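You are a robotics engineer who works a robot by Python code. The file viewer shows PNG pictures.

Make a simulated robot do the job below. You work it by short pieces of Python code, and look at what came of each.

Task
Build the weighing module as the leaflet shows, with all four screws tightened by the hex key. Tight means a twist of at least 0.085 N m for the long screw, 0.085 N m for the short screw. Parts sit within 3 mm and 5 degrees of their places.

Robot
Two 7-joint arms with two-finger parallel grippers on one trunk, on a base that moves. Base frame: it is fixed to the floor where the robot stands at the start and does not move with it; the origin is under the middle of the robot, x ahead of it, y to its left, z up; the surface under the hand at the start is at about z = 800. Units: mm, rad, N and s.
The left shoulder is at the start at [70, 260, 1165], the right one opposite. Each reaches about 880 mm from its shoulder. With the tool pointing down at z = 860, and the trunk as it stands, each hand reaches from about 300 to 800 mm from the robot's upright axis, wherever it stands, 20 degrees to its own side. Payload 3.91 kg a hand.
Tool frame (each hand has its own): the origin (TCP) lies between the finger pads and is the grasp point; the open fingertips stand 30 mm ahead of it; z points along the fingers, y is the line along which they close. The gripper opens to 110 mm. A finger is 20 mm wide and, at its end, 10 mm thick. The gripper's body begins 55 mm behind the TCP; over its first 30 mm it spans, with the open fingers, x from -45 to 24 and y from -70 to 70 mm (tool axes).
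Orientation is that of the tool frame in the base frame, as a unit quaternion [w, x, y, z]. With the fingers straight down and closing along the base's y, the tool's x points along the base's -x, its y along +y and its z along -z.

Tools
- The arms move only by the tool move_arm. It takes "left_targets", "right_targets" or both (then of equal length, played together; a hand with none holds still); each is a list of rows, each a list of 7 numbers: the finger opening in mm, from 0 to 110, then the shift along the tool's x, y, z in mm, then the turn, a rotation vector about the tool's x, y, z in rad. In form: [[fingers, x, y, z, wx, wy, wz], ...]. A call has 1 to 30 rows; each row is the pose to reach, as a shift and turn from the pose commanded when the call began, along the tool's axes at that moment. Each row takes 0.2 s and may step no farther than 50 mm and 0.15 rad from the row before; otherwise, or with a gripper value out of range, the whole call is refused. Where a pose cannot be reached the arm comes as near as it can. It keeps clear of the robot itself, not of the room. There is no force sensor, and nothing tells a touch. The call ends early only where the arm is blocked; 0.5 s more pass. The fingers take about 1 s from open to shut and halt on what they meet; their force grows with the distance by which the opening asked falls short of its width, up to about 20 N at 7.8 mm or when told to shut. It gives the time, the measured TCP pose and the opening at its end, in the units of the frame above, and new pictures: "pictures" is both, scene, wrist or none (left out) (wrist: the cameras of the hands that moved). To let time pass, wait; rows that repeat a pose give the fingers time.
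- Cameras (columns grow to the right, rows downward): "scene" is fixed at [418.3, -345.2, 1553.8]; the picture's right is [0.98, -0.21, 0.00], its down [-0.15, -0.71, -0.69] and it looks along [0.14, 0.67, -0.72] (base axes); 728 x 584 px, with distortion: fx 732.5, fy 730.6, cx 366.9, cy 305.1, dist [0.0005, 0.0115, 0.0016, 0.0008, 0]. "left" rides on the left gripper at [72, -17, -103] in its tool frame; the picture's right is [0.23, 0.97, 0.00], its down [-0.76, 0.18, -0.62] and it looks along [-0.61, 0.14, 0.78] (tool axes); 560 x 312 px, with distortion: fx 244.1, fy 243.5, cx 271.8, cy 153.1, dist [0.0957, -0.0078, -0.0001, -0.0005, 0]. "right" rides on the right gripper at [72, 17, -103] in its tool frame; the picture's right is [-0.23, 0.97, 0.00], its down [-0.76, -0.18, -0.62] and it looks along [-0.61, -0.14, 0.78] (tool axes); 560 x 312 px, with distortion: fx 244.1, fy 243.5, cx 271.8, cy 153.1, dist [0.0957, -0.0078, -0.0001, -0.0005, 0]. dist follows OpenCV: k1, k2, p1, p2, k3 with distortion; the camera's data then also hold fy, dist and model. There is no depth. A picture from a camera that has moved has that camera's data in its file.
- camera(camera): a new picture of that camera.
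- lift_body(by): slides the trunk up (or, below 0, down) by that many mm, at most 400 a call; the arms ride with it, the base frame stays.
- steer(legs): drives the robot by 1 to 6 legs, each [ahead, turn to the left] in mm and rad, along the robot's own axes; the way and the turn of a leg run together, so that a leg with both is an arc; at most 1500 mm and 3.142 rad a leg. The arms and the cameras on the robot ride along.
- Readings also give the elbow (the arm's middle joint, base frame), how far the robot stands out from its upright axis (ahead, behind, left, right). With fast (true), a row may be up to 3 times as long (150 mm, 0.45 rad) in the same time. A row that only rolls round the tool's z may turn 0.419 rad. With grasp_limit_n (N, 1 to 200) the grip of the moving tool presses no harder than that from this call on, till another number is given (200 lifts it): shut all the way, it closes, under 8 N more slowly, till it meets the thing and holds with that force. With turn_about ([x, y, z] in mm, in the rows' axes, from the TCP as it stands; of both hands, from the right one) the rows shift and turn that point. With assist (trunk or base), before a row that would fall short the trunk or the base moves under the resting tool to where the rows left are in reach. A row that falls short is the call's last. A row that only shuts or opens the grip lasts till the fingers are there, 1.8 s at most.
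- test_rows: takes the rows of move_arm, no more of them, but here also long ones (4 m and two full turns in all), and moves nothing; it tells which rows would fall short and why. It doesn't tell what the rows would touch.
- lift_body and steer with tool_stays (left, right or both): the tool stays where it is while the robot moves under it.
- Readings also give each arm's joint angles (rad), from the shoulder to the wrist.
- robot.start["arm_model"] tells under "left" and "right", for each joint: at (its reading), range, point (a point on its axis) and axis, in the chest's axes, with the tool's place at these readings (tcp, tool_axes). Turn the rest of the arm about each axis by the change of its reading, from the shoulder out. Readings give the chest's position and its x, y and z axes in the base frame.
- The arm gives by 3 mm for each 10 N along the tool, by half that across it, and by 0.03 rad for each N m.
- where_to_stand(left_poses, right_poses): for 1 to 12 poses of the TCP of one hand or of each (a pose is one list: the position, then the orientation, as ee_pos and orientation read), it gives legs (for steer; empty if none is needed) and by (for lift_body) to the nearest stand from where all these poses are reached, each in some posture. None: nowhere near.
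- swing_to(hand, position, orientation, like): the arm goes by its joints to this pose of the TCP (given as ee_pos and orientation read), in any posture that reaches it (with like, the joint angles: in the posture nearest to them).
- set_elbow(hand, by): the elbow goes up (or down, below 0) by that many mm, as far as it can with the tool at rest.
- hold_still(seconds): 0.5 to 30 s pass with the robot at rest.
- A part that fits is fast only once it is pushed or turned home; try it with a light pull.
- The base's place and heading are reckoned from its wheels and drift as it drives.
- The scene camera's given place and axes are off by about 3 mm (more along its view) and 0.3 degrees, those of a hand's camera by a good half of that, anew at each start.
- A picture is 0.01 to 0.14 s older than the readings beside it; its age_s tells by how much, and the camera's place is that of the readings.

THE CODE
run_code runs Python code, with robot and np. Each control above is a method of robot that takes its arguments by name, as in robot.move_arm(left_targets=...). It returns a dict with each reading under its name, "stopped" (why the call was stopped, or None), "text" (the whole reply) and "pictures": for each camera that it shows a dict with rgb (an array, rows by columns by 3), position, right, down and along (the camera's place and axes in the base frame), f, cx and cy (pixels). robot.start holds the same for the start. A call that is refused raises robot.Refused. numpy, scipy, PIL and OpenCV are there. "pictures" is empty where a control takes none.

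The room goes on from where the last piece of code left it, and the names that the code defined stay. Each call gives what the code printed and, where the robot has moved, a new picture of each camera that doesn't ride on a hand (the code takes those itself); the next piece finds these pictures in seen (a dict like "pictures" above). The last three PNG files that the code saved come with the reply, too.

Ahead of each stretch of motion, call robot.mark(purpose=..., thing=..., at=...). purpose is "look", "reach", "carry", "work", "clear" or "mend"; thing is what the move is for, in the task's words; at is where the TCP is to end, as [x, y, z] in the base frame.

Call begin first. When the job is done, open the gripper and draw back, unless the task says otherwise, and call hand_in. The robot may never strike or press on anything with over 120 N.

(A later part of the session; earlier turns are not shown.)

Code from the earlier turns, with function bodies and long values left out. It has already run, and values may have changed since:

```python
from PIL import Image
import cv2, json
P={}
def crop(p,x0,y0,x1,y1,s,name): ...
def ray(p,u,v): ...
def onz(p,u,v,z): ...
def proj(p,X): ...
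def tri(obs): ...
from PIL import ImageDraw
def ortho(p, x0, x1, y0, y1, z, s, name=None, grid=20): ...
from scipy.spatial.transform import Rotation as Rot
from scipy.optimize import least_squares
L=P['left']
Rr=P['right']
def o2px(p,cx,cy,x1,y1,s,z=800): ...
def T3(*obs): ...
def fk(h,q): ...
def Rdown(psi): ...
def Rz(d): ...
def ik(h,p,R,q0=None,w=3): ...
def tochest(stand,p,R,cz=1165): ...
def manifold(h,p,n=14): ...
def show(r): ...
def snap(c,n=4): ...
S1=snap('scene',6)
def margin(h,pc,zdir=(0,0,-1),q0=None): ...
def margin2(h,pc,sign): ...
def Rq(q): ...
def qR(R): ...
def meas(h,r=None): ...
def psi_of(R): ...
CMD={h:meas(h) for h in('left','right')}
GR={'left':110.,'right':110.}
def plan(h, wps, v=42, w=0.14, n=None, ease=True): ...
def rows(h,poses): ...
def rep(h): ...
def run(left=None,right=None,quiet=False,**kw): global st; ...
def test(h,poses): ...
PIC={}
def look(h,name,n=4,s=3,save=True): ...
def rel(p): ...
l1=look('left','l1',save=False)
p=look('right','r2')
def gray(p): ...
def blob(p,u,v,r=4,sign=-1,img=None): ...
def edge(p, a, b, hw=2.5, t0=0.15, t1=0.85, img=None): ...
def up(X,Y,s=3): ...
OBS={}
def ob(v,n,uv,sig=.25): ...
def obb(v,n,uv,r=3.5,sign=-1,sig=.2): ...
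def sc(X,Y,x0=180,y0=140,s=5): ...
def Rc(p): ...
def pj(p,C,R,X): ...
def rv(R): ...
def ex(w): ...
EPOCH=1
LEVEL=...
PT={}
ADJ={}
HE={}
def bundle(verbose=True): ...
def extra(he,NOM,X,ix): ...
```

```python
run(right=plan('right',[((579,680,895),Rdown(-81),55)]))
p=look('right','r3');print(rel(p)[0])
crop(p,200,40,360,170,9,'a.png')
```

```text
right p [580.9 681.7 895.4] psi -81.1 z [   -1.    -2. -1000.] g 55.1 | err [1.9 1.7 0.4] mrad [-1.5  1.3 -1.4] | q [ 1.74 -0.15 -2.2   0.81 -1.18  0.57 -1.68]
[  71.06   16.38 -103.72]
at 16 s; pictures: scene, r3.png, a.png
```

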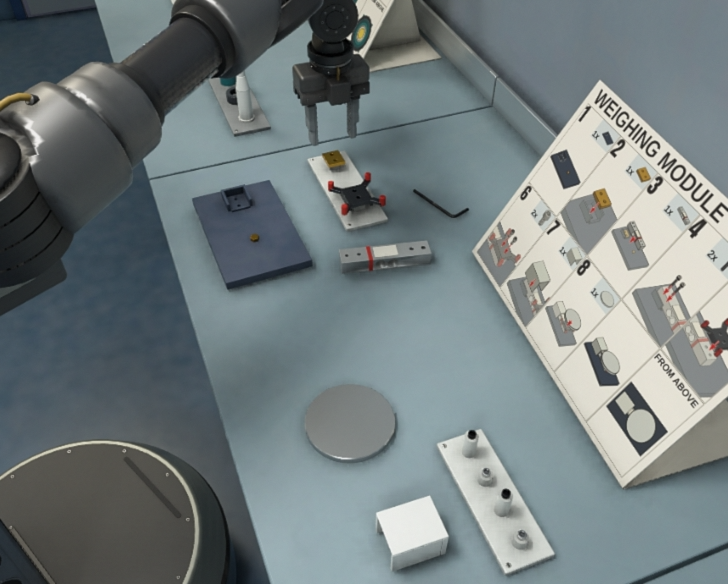

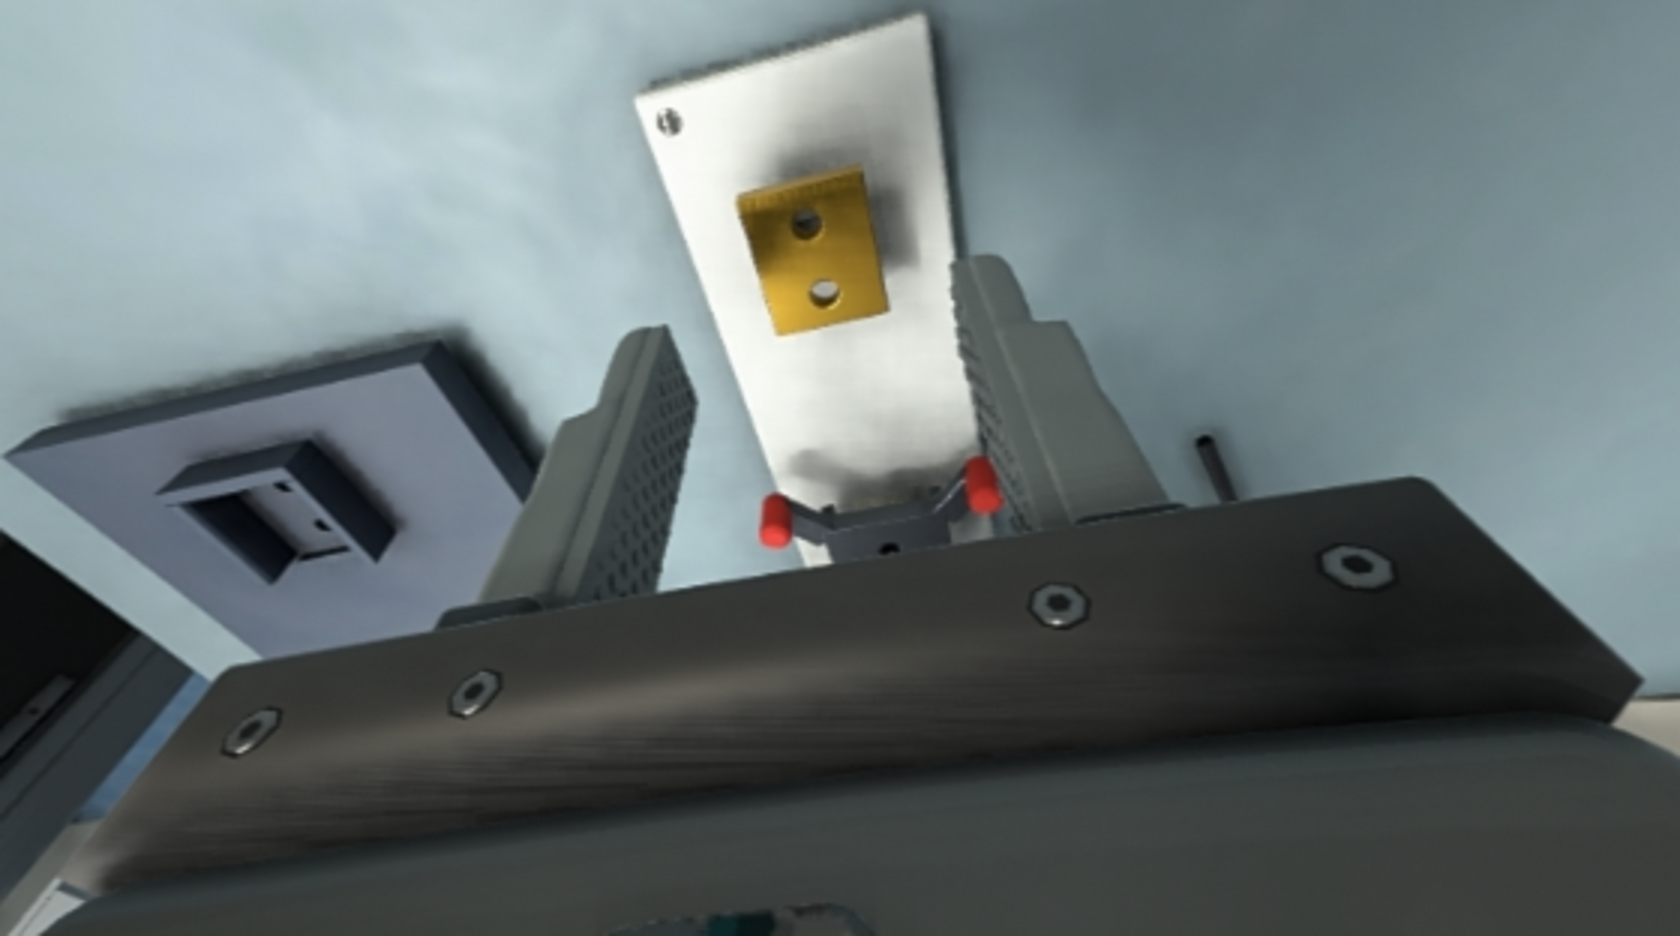

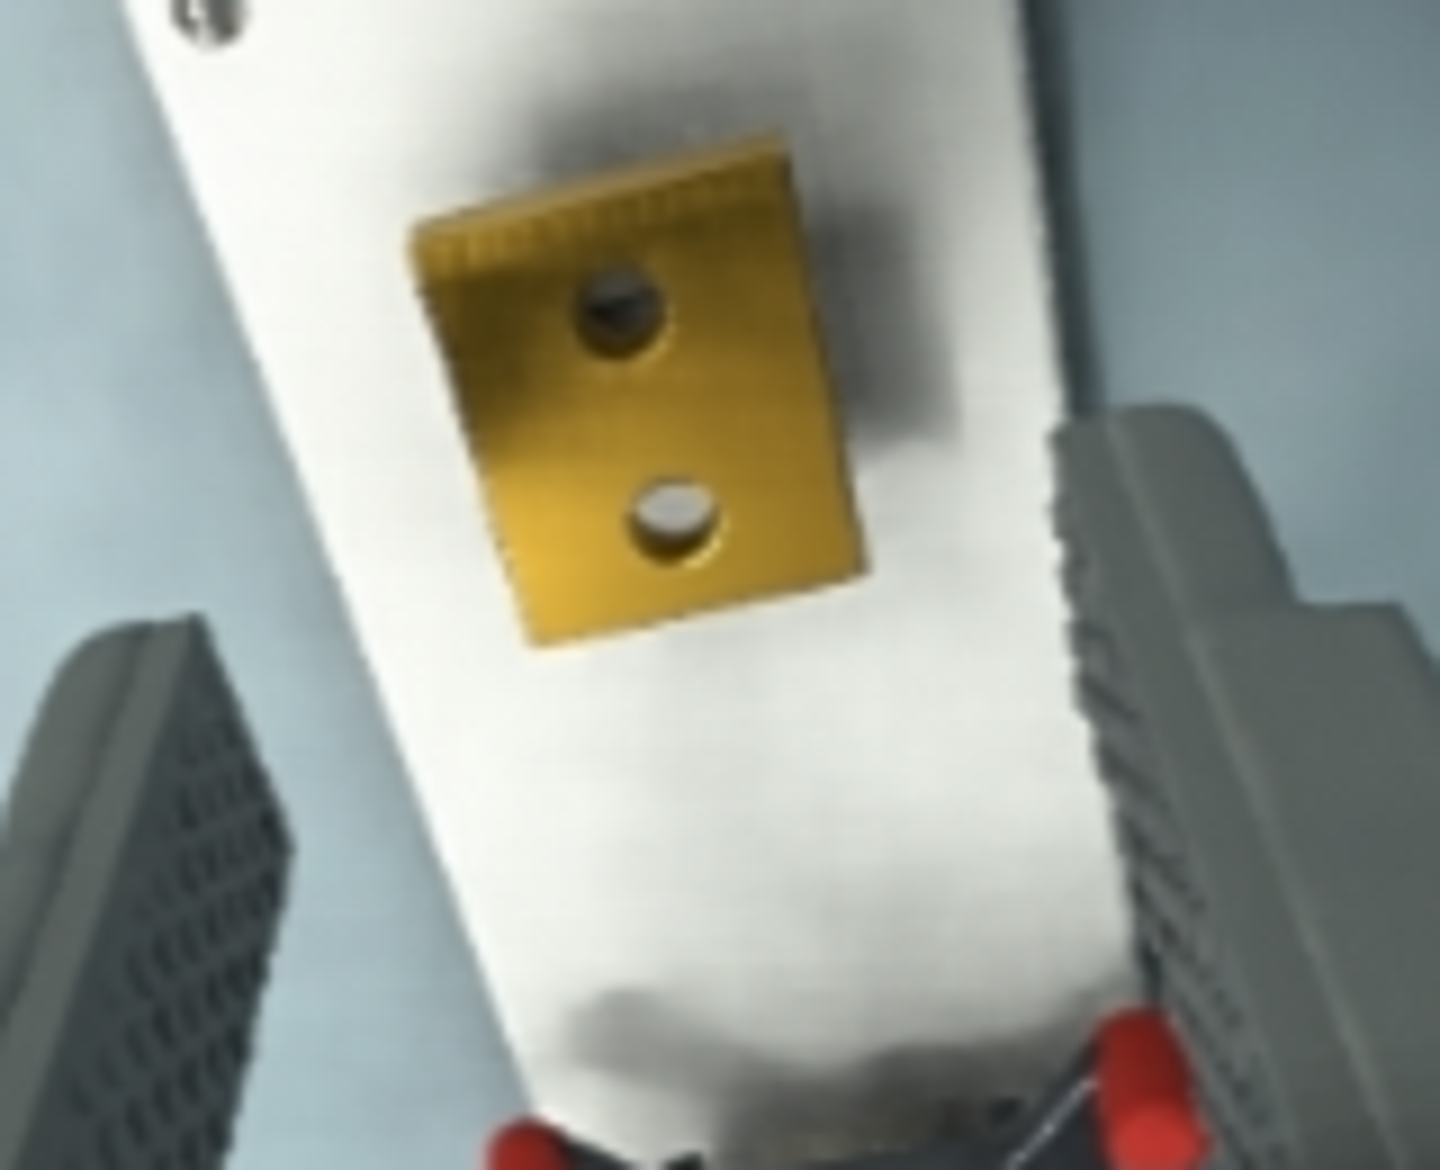

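```python
def zoom(p,x0,y0,w,h,s,pts=(),gamma=1.,lines=(),ticks=True):
    a=(p['f32'] if 'f32' in p else p['rgb'].astype(np.float32))
    M=np.array([[1/s,0,x0+.5/s-.5],[0,1/s,y0+.5/s-.5]])
    o=cv2.warpAffine(a,M,(w*s,h*s),flags=cv2.INTER_CUBIC|cv2.WARP_INVERSE_MAP)
    o=(np.clip(o/255,0,1)**gamma*255).astype(np.uint8)
    im=Image.fromarray(o);d=ImageDraw.Draw(im)
    T=lambda u,v:((u-x0+.5)*s-.5,(v-y0+.5)*s-.5)
    for l in lines: d.line([T(*q) for q in l],fill=(0,255,0),width=1)
    for u,v in pts:
        X,Y=T(u,v);d.ellipse([X-2,Y-2,X+2,Y+2],fill=(255,0,255))
    if ticks:
        for u in range((x0+9)//10*10,x0+w,10): X,_=T(u,0);d.line([(X,0),(X,6)],fill=(255,255,0));d.text((X+2,4),str(u),fill=(255,255,0))
        for v in range((y0+9)//10*10,y0+h,10): _,Y=T(0,v);d.line([(0,Y),(6,Y)],fill=(255,255,0));d.text((8,Y-5),str(v),fill=(255,255,0))
    return im
def sheet(ims,name,cols=3):
    w=max(i.width for i in ims);h=max(i.height for i in ims);n=len(ims);o=Image.new('RGB',(w*min(cols,n),h*((n+cols-1)//cols)))
    for k,i in enumerate(ims): o.paste(i,(k%cols*w,k//cols*h))
    o.save(name)
def pjt(h,X): return pj(PIC['r1' if h=='right' else 'l1'],HE[h][0],HE[h][1],np.array(X,float))
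ims=[]
for sgn in(-1,1):
    for v in('r1','r2','r3'):
        g=PIC[v]['g'];q=pjt('right',[[10,sgn*g/2,30],[-10,sgn*g/2,30]]);c=q.mean(0).astype(int);print(v,q.ravel())
        ims.append(zoom(PIC[v],c[0]-22,c[1]-22,44,44,12,q))
sheet(ims,'a.png')
sheet([zoom(PIC['r2'],170,30,66,70,10,gamma=.7),zoom(PIC['r3'],45,135,95,70,10,gamma=.7),zoom(PIC['r1'],205,5,55,55,12,gamma=.7),zoom(PIC['s1'],210,175,55,45,14,gamma=.7)],'b.png',2)
```

```text
r1 [179.42 113.34 193.53 139.37]
r2 [194.58 110.28 207.54 136.69]
r3 [222.15 104.61 233.03 131.76]
r1 [364.2   73.15 363.7  105.53]
r2 [345.6   77.47 346.71 109.03]
r3 [313.66  84.77 317.44 115.  ]
at 16 s; pictures: a.png, b.png
```

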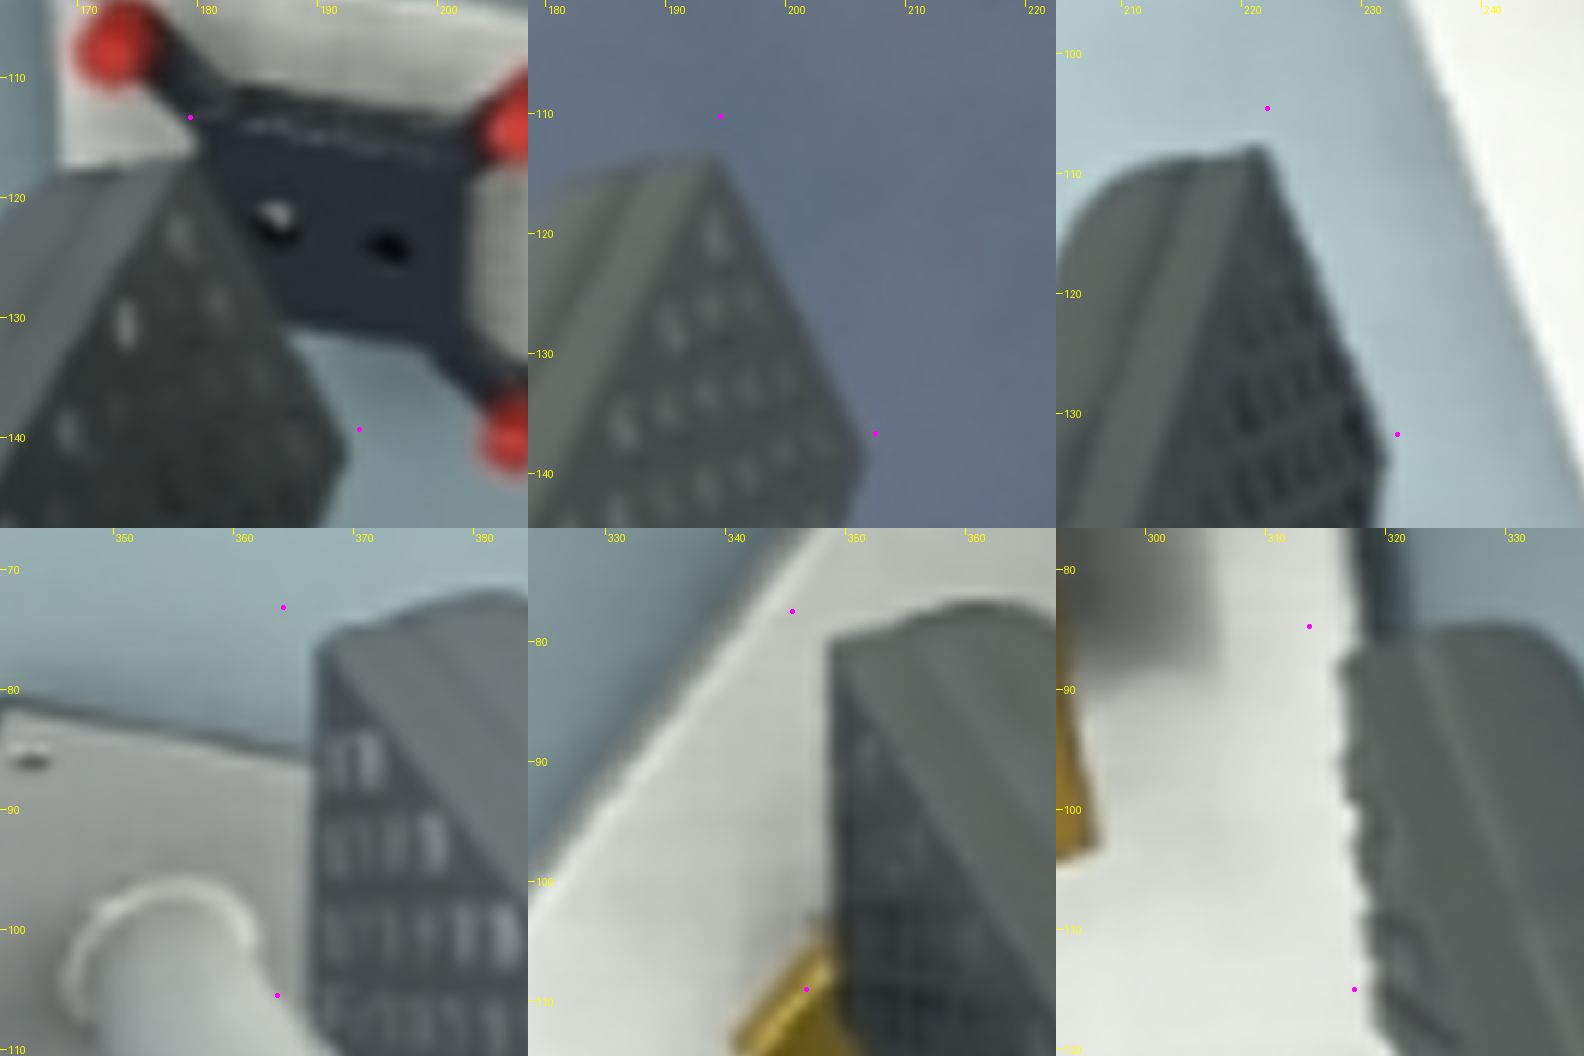

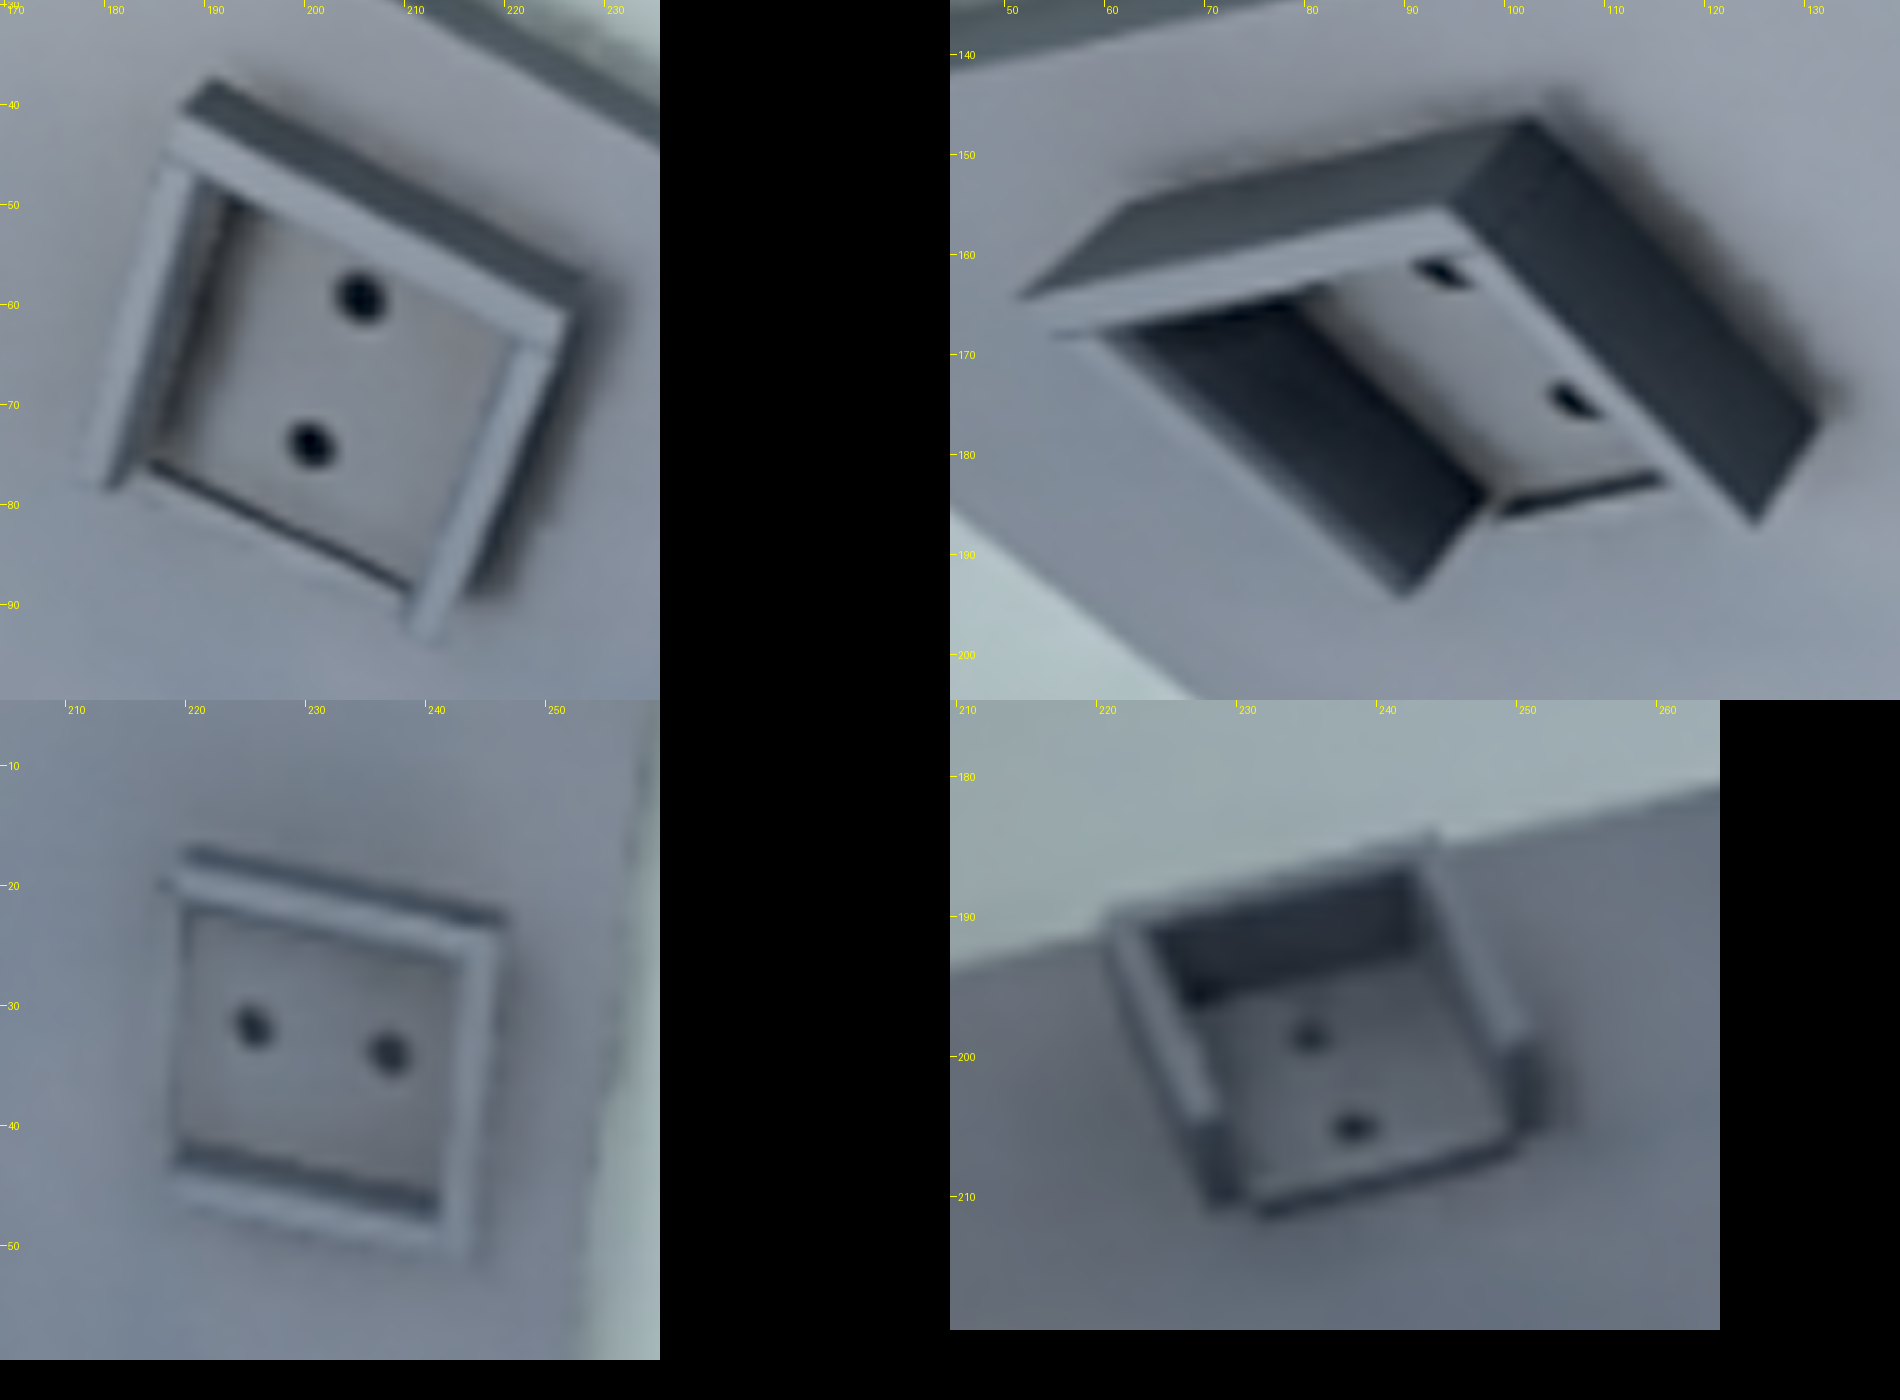

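```python
def und(p,uv):
    K=np.array([[p['f'],0,p['cx']],[0,p['fy'],p['cy']],[0,0,1]])
    return cv2.undistortPointsIter(np.array(uv,float).reshape(-1,1,2),K,np.array(p['dist']),None,None,(3,50,1e-10))[:,0]
def ray(p,u,v):
    x=und(p,[u,v])[0];d=x[0]*p['right']+x[1]*p['down']+p['along'];return d/np.linalg.norm(d)
def fitline(x):
    for it in range(3):
        m=x.mean(0);n=np.linalg.svd(x-m)[2][1];d=np.abs((x-m)@n);x=x[d<=max(2.5*np.median(d),1e-4)]
    return np.r_[n,-m@n]
def corner(p,c,a,b,hw=2,t0=.12,t1=.9):
    l=[fitline(und(p,edge(p,c,e,hw,t0,t1))) for e in(a,b)];x=np.cross(*l);x=x/x[2]
    return pj(p,np.zeros(3),np.eye(3),x)[0]
def obc(v,n,c,a,b,sig=.25,**k):
    q=corner(PIC[v],c,a,b,**k);print(v,n,q-c);ob(v,n,q,sig)
obc('r3','plA',up(3,456),up(200,410),up(150,572));obc('r3','plB',up(420,360),up(200,410),up(510,485))
obc('r2','plB',up(817,189),up(600,68),up(725,372));obc('r2','plC',up(630,552),up(690,440),up(585,538));obc('r2','plD',up(354,462),up(390,250),up(428,486))
obc('r1','plB',up(751,229),up(560,192),up(770,70));obc('r1','plC',up(373,156),up(560,192),up(343,20))
A,B,C,D=[sc(*x) for x in((62,294),(447,200),(660,597),(232,716))]
obc('s1','plA',A,sc(200,260),D);obc('s1','plB',B,sc(335,227),C);obc('s1','plC',C,B,D);obc('s1','plD',D,A,C)
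obc('r3','trA',up(635,97),up(924,12),up(720,320));obc('r3','trB',up(924,12),up(635,97),up(950,240))
obc('r2','trA',up(1071,175),up(1209,262),up(920,380));obc('r2','trB',up(1209,262),up(1071,175),up(1182,292))
obc('r1','trA',up(803,349),up(787,428),up(640,319));obc('r1','trB',up(787,428),up(803,349),up(640,406))
for v in('r1','r2','s1'): OBS[v]['tr1']=(OBS[v]['tr1'][0],.6)
ob('r3','tr1',up(668,122),.6);ob('r3','sa1',(268.7,74.3),.3);ob('r3','sa2',(274.7,97.4),.3)
for n,a,b in[('pwA',(187.7,40.5),(50.7,164.2)),('pwB',(226.3,61.1),(94,155.2)),('pbA',(190.9,37.1),(62.3,154.7)),('pbB',(228.3,57.1),(102.5,145.8)),('pwC',(213.5,93.5),(125,187.5))]:
    ob('r2',n,a,.4);ob('r3',n,b,.4)
LEVEL[1]+=['pbA','pbB'];LEVEL+=[['pwA','pwB','pwC'],['trA','trB']]
FO=[(109.9,-1,10,179.3,116.4),(109.9,-1,-10,192.6,141.5),(90.1,-1,10,194,113.6),(90.1,-1,-10,206.9,138.9),(55,-1,10,222,107.7),(55,-1,-10,232.4,133.9),(109.9,1,10,366.7,76.3),(90.1,1,10,348.6,79.9),(55,1,10,316.2,87.2)]
FO=np.array(FO);FP={}
def extra(he,NOM,X,ix):
    C=NOM['right'][0]+he[6:9];R=NOM['right'][1]@ex(he[9:12]/300)
    def e(a): return (pj(PIC['r1'],C,R,np.c_[FO[:,2]*(1+a[0]/10),FO[:,1]*(FO[:,0]/2+a[1]),np.full(len(FO),30+a[2])])-FO[:,3:]).ravel()/.35
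    e0=e(np.zeros(3));J=np.array([e(a)-e0 for a in np.eye(3)]).T;W=np.diag(1/np.array([.4,.4,.3]))
    a=-np.linalg.solve(J.T@J+W@W,J.T@e0);FP['a']=a;FP['e']=(e0+J@a)*.35
    return [e0+J@a,W@a]
bundle();print(FP)
for n in PT: print(n,PT[n])
q=ADJ['r3'];print(q['tcp'][0],psi_of(q['tcp'][1]))
ortho(q,555,605,655,705,PT['sa1'][2],16,'a.png',5)
ortho(ADJ['r2'],385,440,575,632,PT['pk1'][2],14,'b.png',5)
```

```text
r3 plA [-0.84  0.12]
r3 plB [-0.09  0.76]
r2 plB [0.   1.73]
r2 plC [-0.53  0.39]
r2 plD [-1.03  0.34]
r1 plB [0.79 0.64]
r1 plC [0.16 0.64]
s1 plA [-1.83 -0.49]
s1 plB [ 0.12 -0.18]
s1 plC [0.4  0.29]
s1 plD [-1.68  0.48]
r3 trA [-1.06  0.09]
r3 trB [0.85 0.12]
r2 trA [ 0.49 -0.51]
r2 trB [ 0.8 -1.1]
r1 trA [ 0.33 -0.19]
r1 trB [ 0.53 -2.63]
s1 dC [ 6.02  8.88 -3.33] mrad [-5.08 -6.29  9.13] rms 0.40 worst tr1 2.04
r1 dC [-1.4   0.78 -1.36] mrad [ 2.35 -2.47  0.57] rms 0.55 worst trB 2.53
r2 dC [ 1.21  0.03 -1.13] mrad [-3.86 -1.76  0.78] rms 0.26 worst tr1 0.81
l0 dC [-2.51  1.06 -1.17] mrad [-0.58  1.58  9.55] rms 0.11 worst lc1 0.18
r0 dC [ 0.84  1.98 -1.33] mrad [ 0.58 -1.82 10.19] rms 0.06 worst rk1 0.10
r3 dC [ 0.45  0.43 -1.55] mrad [-3.07 -1.04  1.02] rms 0.19 worst pbB 0.50
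cost 125.9286564397403 dof 148 he [-0.47 -0.06  1.03  0.29  0.19 -0.18  0.03  0.63  1.35 -0.84  0.31 -0.1 ] HE right [  71.93   17.   -102.35] ep [ 2.24  1.41 -2.62]
{'a': array([-0.31,  0.75, -0.11]), 'e': array([-0.35,  0.04,  0.15, -0.  ,  0.3 , -0.24,  0.07, -0.11, -0.14,  0.03,  0.1 , -0.02,  0.4 , -0.44, -0.45,  0.32, -0.12,  0.28])}
lc1 [672.73 437.18 821.98]
lc2 [654.89 437.94 821.98]
lc3 [576.48 441.29 821.91]
lc4 [558.45 441.97 821.91]
pk1 [409.8  612.74 817.16]
pk2 [413.33 594.94 817.09]
plB [468.01 653.52 817.05]
plC [508.14 447.65 817.12]
plD [379.99 422.64 817.1 ]
rk1 [613.09 106.87 811.76]
rk2 [639.17 -46.41 811.8 ]
sa1 [579.18 690.   826.4 ]
sa2 [582.24 672.18 826.38]
sp1 [596.85 581.28 829.11]
sp2 [599.65 563.79 829.11]
stop [430.15 508.14 822.61]
tr1 [547.45 709.43 808.77]
tr2 [578.46 525.13 808.72]
pbA [387.87 622.39 817.15]
pbB [426.46 629.97 817.17]
plA [340.12 628.36 816.98]
pwA [388.23 623.14 831.25]
pwB [426.78 630.24 831.21]
pwC [434.47 590.6  831.23]
trA [539.42 714.21 805.01]
trB [608.27 726.25 804.97]
[580.74 681.29 895.15] -81.04407833911453
at 16 s; pictures: a.png, b.png
```

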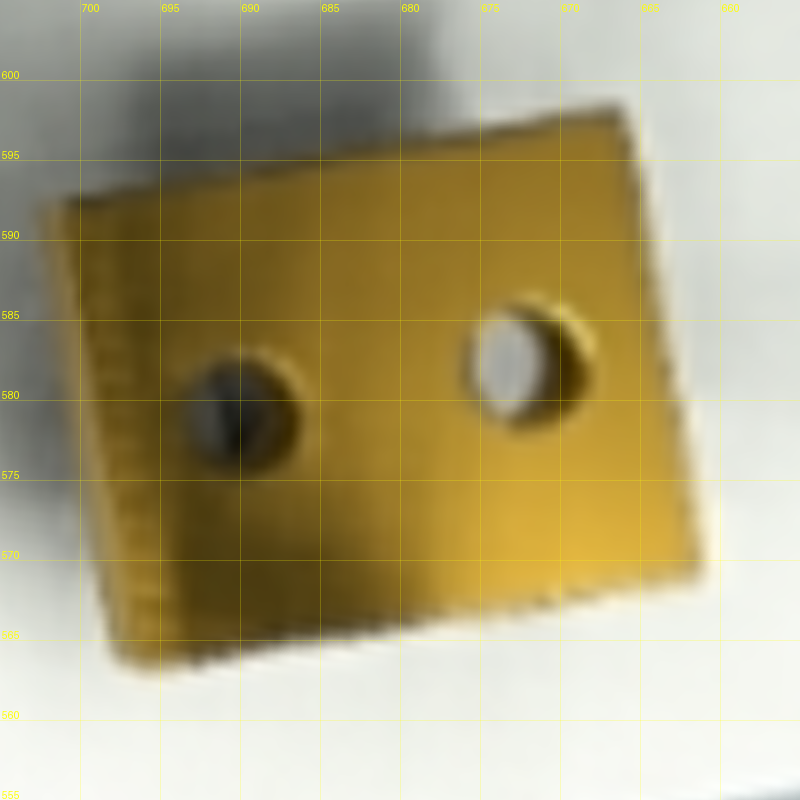

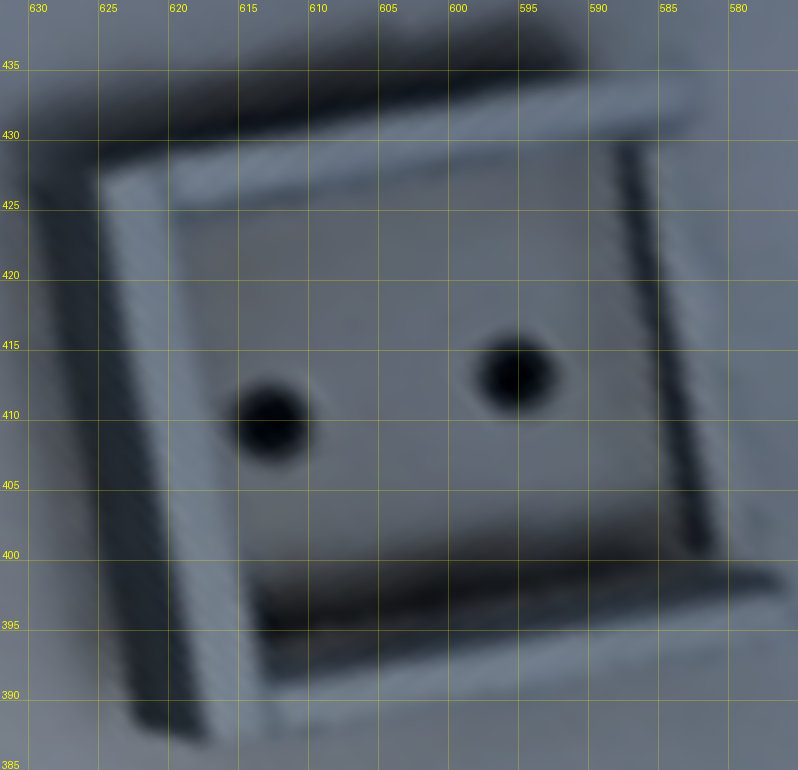

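```python
OFF={h:(np.zeros(3),np.eye(3)) for h in('left','right')}
def sync(h,v):
    T,R=ADJ[v]['tcp'];OFF[h]=(T-CMD[h][0],R@CMD[h][1].T);print('off',OFF[h][0],rv(OFF[h][1])*1e3)
def W(h,p,R,g):
    if np.isscalar(R): R=Rdown(R)
    return (np.array(p,float)-OFF[h][0],OFF[h][1].T@R,g)
def here(h,g=None,d=(0,0,0)): return (CMD[h][0]+np.array(d,float),CMD[h][1].copy(),GR[h] if g is None else g)
del OBS['r1']['trB']
for v in OBS: OBS[v].pop('tr1',None)
sync('right','r3')
ps=plan('right',[W('right',(580.7,681.1,853.1),-80.3,38)],v=20)
run(right=ps+[(ps[-1][0],ps[-1][1],0)],grasp_limit_n=14)
p=look('right','r4');crop(p,200,60,360,190,8,'a.png')
```

```text
off [1.74 1.29 0.15] [-0.41  3.07 -0.77]
right p [580.6 681.1 851.5] psi -80.0 z [   -2.     1. -1000.] g 29.6 | err [ 1.64  1.29 -1.45] mrad [0.9 4.6 4.1] | q [ 1.66 -0.16 -2.23  0.79 -1.12  0.53 -1.68]
at 18 s; pictures: scene, r4.png, a.png
```

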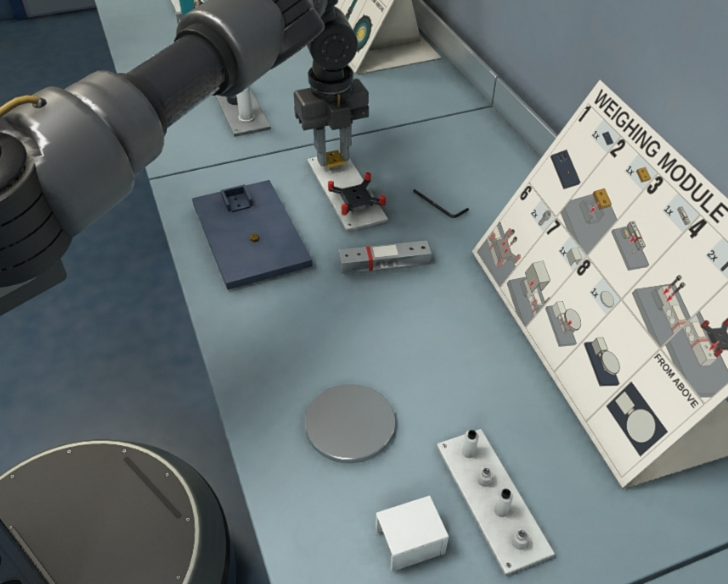

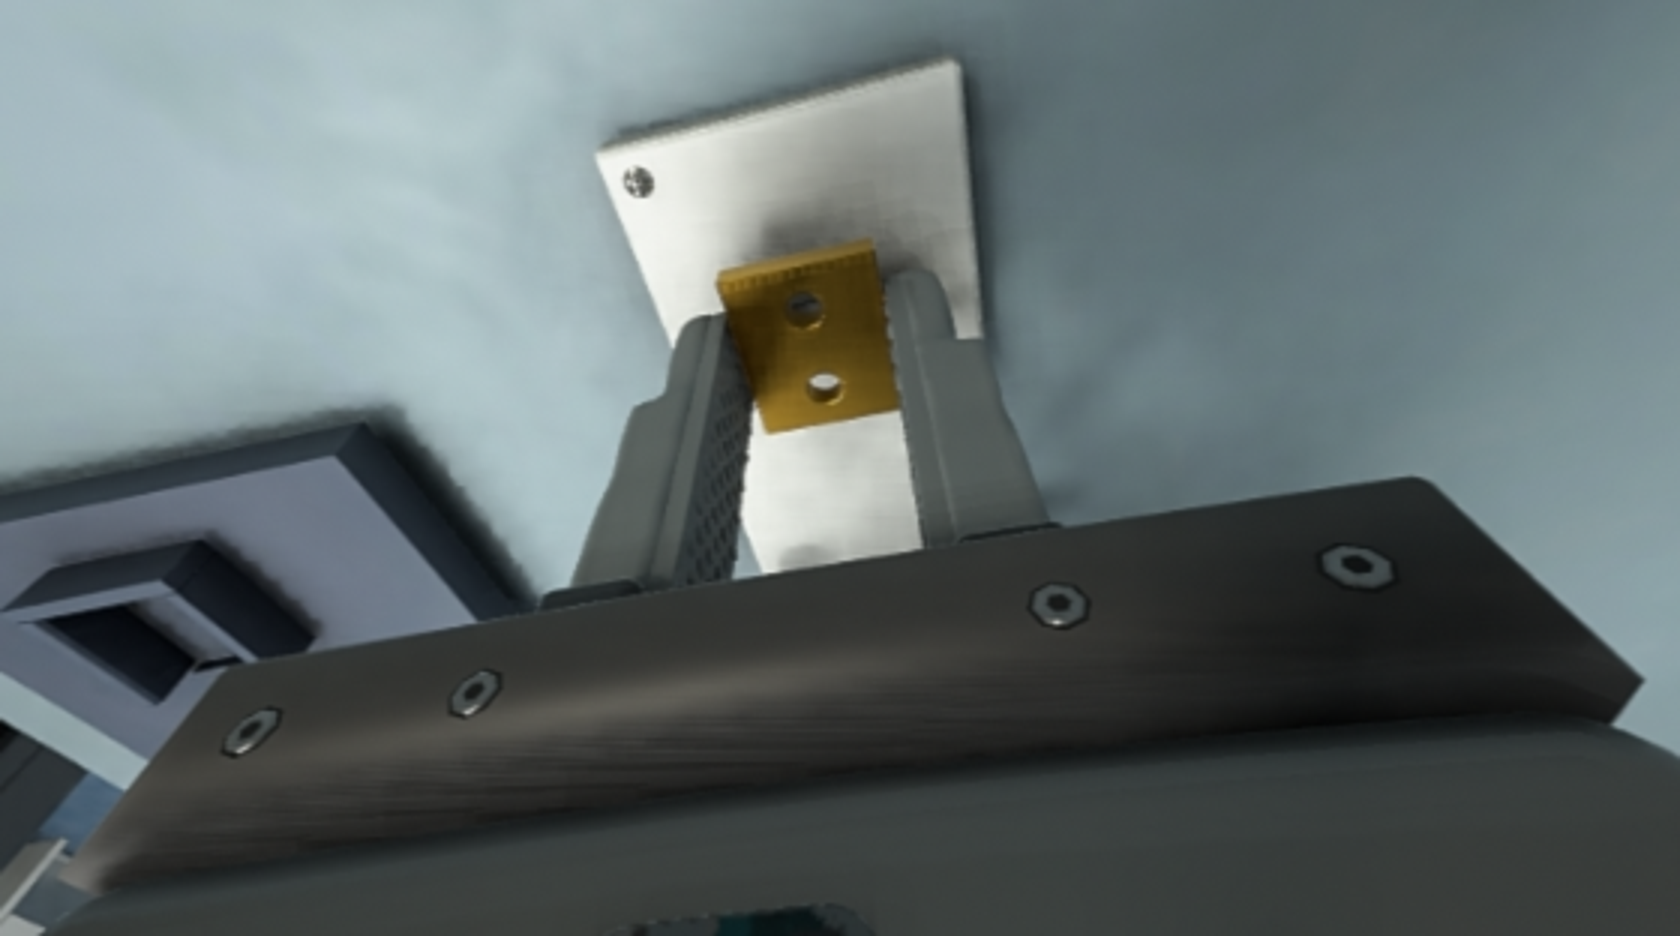

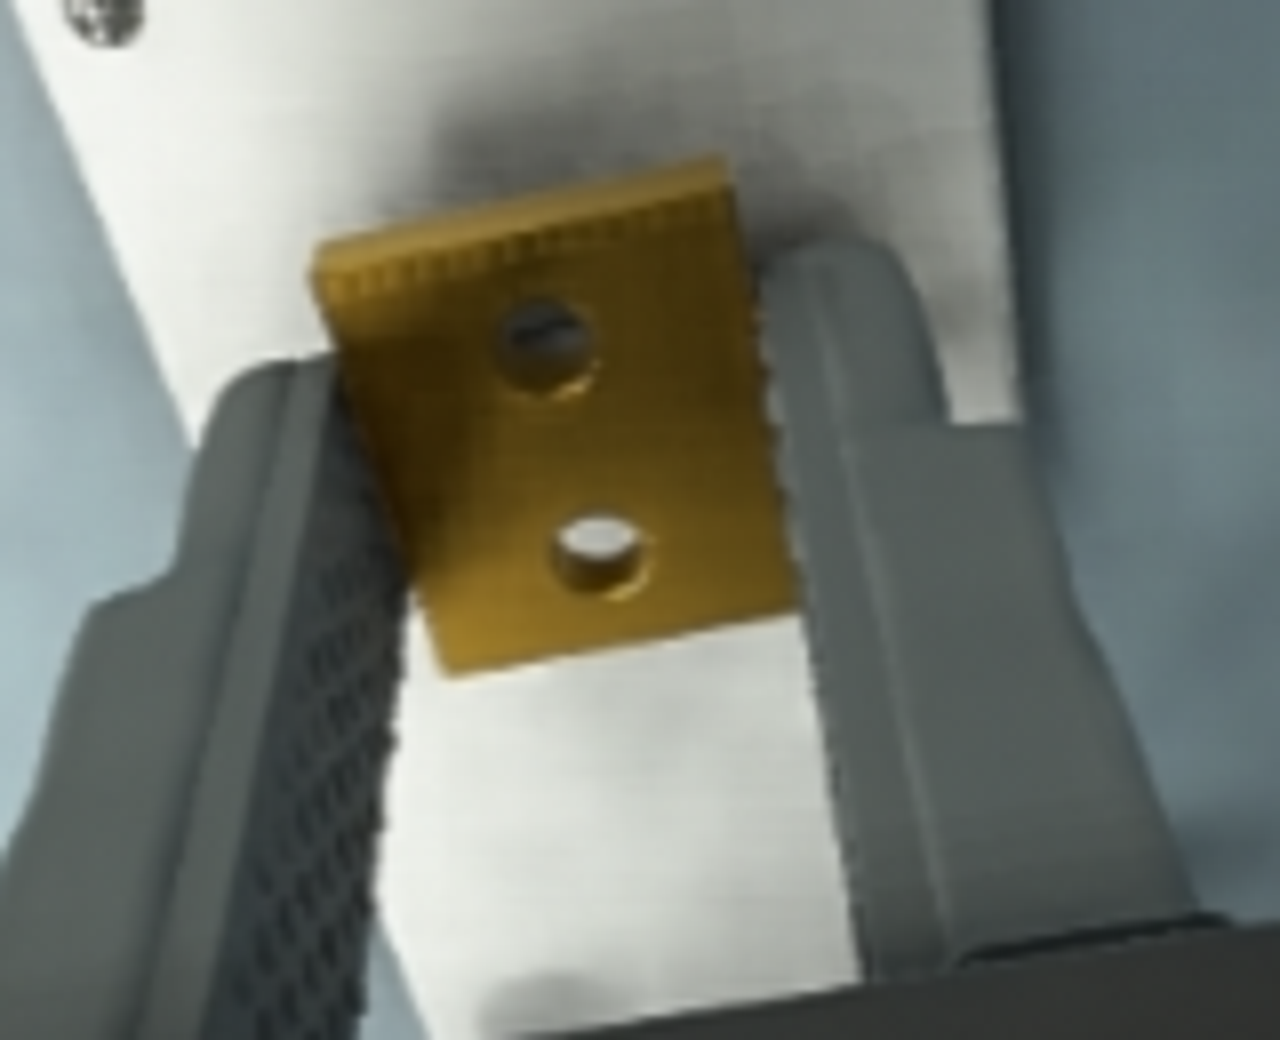

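```python
z8=lambda X,Y:up(X,Y,8)+[200,60]
obc('r4','trA',up(595,155),up(959,57),up(670,340));obc('r4','trB',up(959,57),up(595,155),up(975,290))
obc('r4','plB',up(335,456),up(20,518),up(470,615))
ob('r4','sa1',z8(548,348),.3);ob('r4','sa2',z8(601,556),.3)
ob('r4','pbB',up(200,539),.5);ob('r4','pwB',up(162,580),.5);ob('r4','pbA',up(53,570),.5)
bundle();sync('right','r4')
q=ADJ['r4'];T,R=q['tcp'];print(T,psi_of(R),R[:,2])
def spacer_pts(c,psi,ztop,th=6):
    a=Rz(psi)[:,0];b=Rz(psi)[:,1]
    top=[np.r_[c,ztop]+a*i+b*j for i,j in((-18,-15),(-18,15),(18,15),(18,-15),(-18,-15))]
    return np.array(top),np.array(top)-[0,0,th]
c=(PT['sa1']+PT['sa2'])/2;print(c,'in tool',R.T@(c-T),R.T@(PT['sa2']-PT['sa1']))
t,b=spacer_pts(c[:2],-80.3,c[2])
sheet([zoom(ADJ[v],225,y0,90,80,10,lines=[proj(ADJ[v],t),proj(ADJ[v],b[:2])]) for v,y0 in(('r3',45),('r4',70))],'a.png',2)
for n in ('pk1','pk2','plA','plB','plC','plD','pwA','pwB','trA'): print(n,PT[n])
```

```text
r4 trA [-0.77 -0.85]
r4 trB [0.16 0.25]
r4 plB [-0.28 -0.3 ]
s1 dC [ 5.52  6.64 -3.65] mrad [-4.18 -6.63  9.04] rms 0.22 worst sa1 0.77
r1 dC [-1.34  0.76 -1.17] mrad [ 1.76 -1.39  0.89] rms 0.23 worst sa1 0.87
r2 dC [ 1.19 -0.26 -0.96] mrad [-3.22 -1.17  0.5 ] rms 0.23 worst pwC 0.58
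l0 dC [-2.7   0.39 -1.27] mrad [-0.06  1.83  9.97] rms 0.10 worst pk1 0.18
r0 dC [ 0.87  0.93 -1.15] mrad [ 0.72 -0.98 10.03] rms 0.05 worst rk2 0.10
r3 dC [ 0.53  0.2  -1.52] mrad [-2.14 -1.45  1.11] rms 0.21 worst pwC 0.48
r4 dC [ 0.63  0.94 -0.61] mrad [-1.74  0.78  1.19] rms 0.20 worst pbA 0.46
cost 94.1855299476219 dof 161 he [-0.33  0.25  1.13  0.32  0.38 -0.18  0.06  0.64  1.09 -0.55  0.28 -0.17] HE right [  71.83   16.94 -102.47] ep [ 2.27  2.41 -2.62]
off [ 1.49  1.5  -1.53] [0.99 3.17 2.23]
[580.44 681.32 851.42] -80.1281695334675 [-0.  0. -1.]
[580.62 680.89 825.84] in tool [-0.48  0.1  25.57] [-18.13  -0.13  -0.01]
pk1 [409.58 612.42 816.68]
pk2 [413.12 594.6  816.62]
plA [339.89 628.07 816.5 ]
plB [467.98 653.26 816.54]
plC [508.07 447.14 816.63]
plD [379.69 421.97 816.62]
pwA [387.93 622.74 830.63]
pwB [426.66 629.82 830.56]
trA [539.51 714.02 804.52]
at 18 s; pictures: a.png
```

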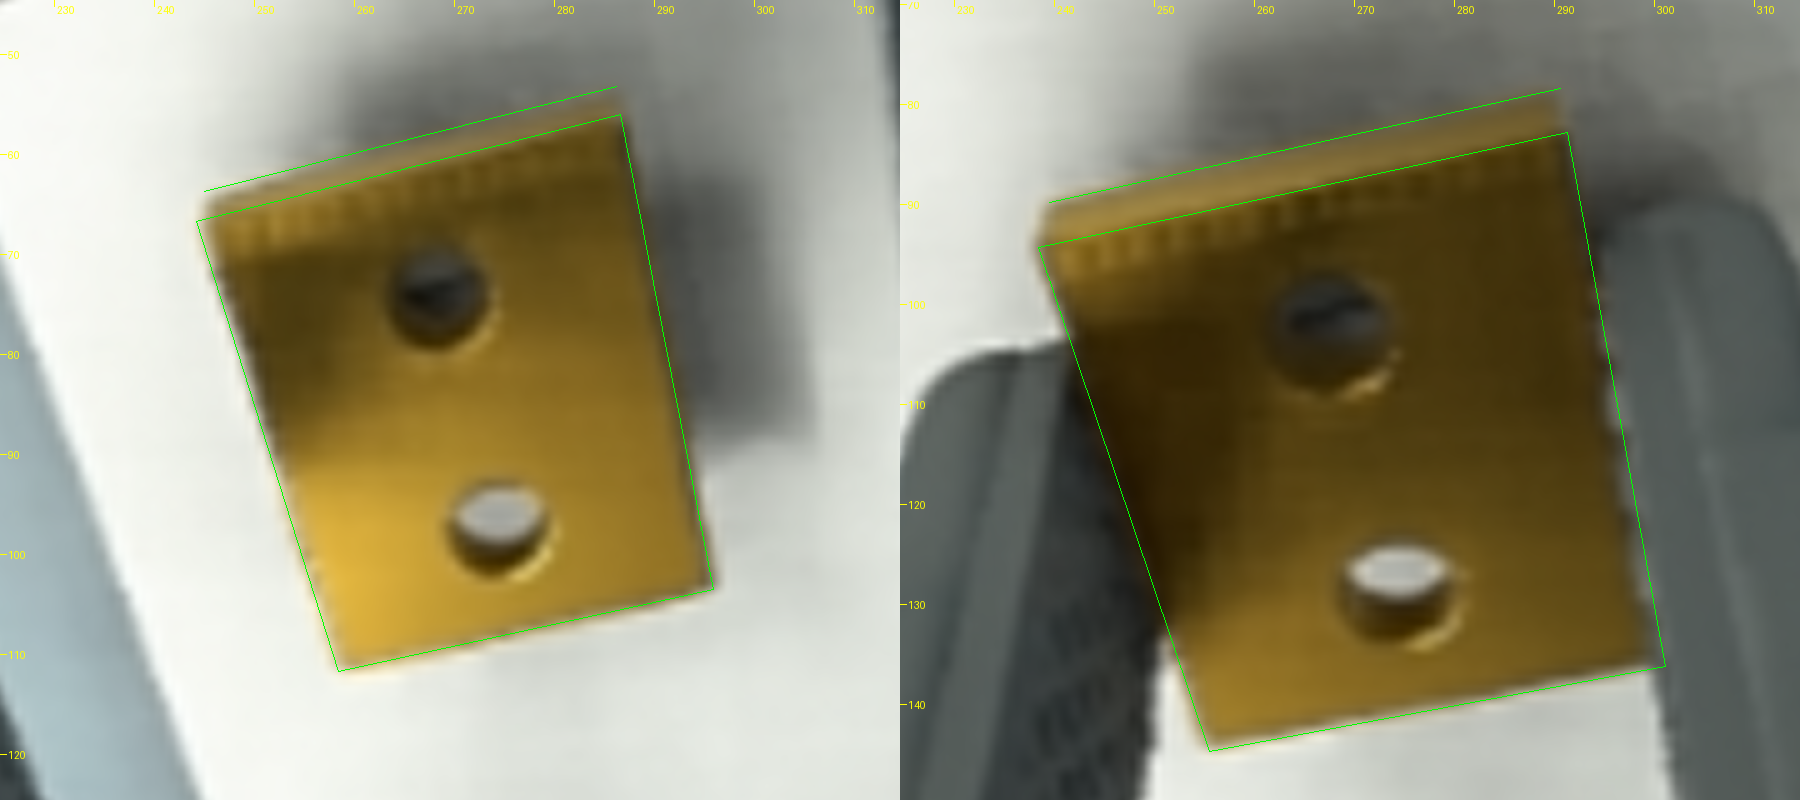

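```python
robot.mark(purpose='carry',thing='spacer',at=[411,604,861])
run(right=plan('right',[W('right',(578,680,880),-80,0),W('right',(440,617,897),-79,0),W('right',(411.3,604,882),-78.9,0)],v=40))
p=look('right','r5');zoom(p,200,30,150,130,10,gamma=.8).save('a.png')
```

```text
right p [411.8 601.7 882. ] psi -79.1 z [   -0.     3. -1000.] g 0.0 | err [ 1.99 -0.8  -1.53] mrad [ 3.8  3.4 -1.7] | q [ 1.78  0.04 -1.95  1.77 -1.17  0.14 -1.01]
at 20 s; pictures: scene, r5.png, a.png
```

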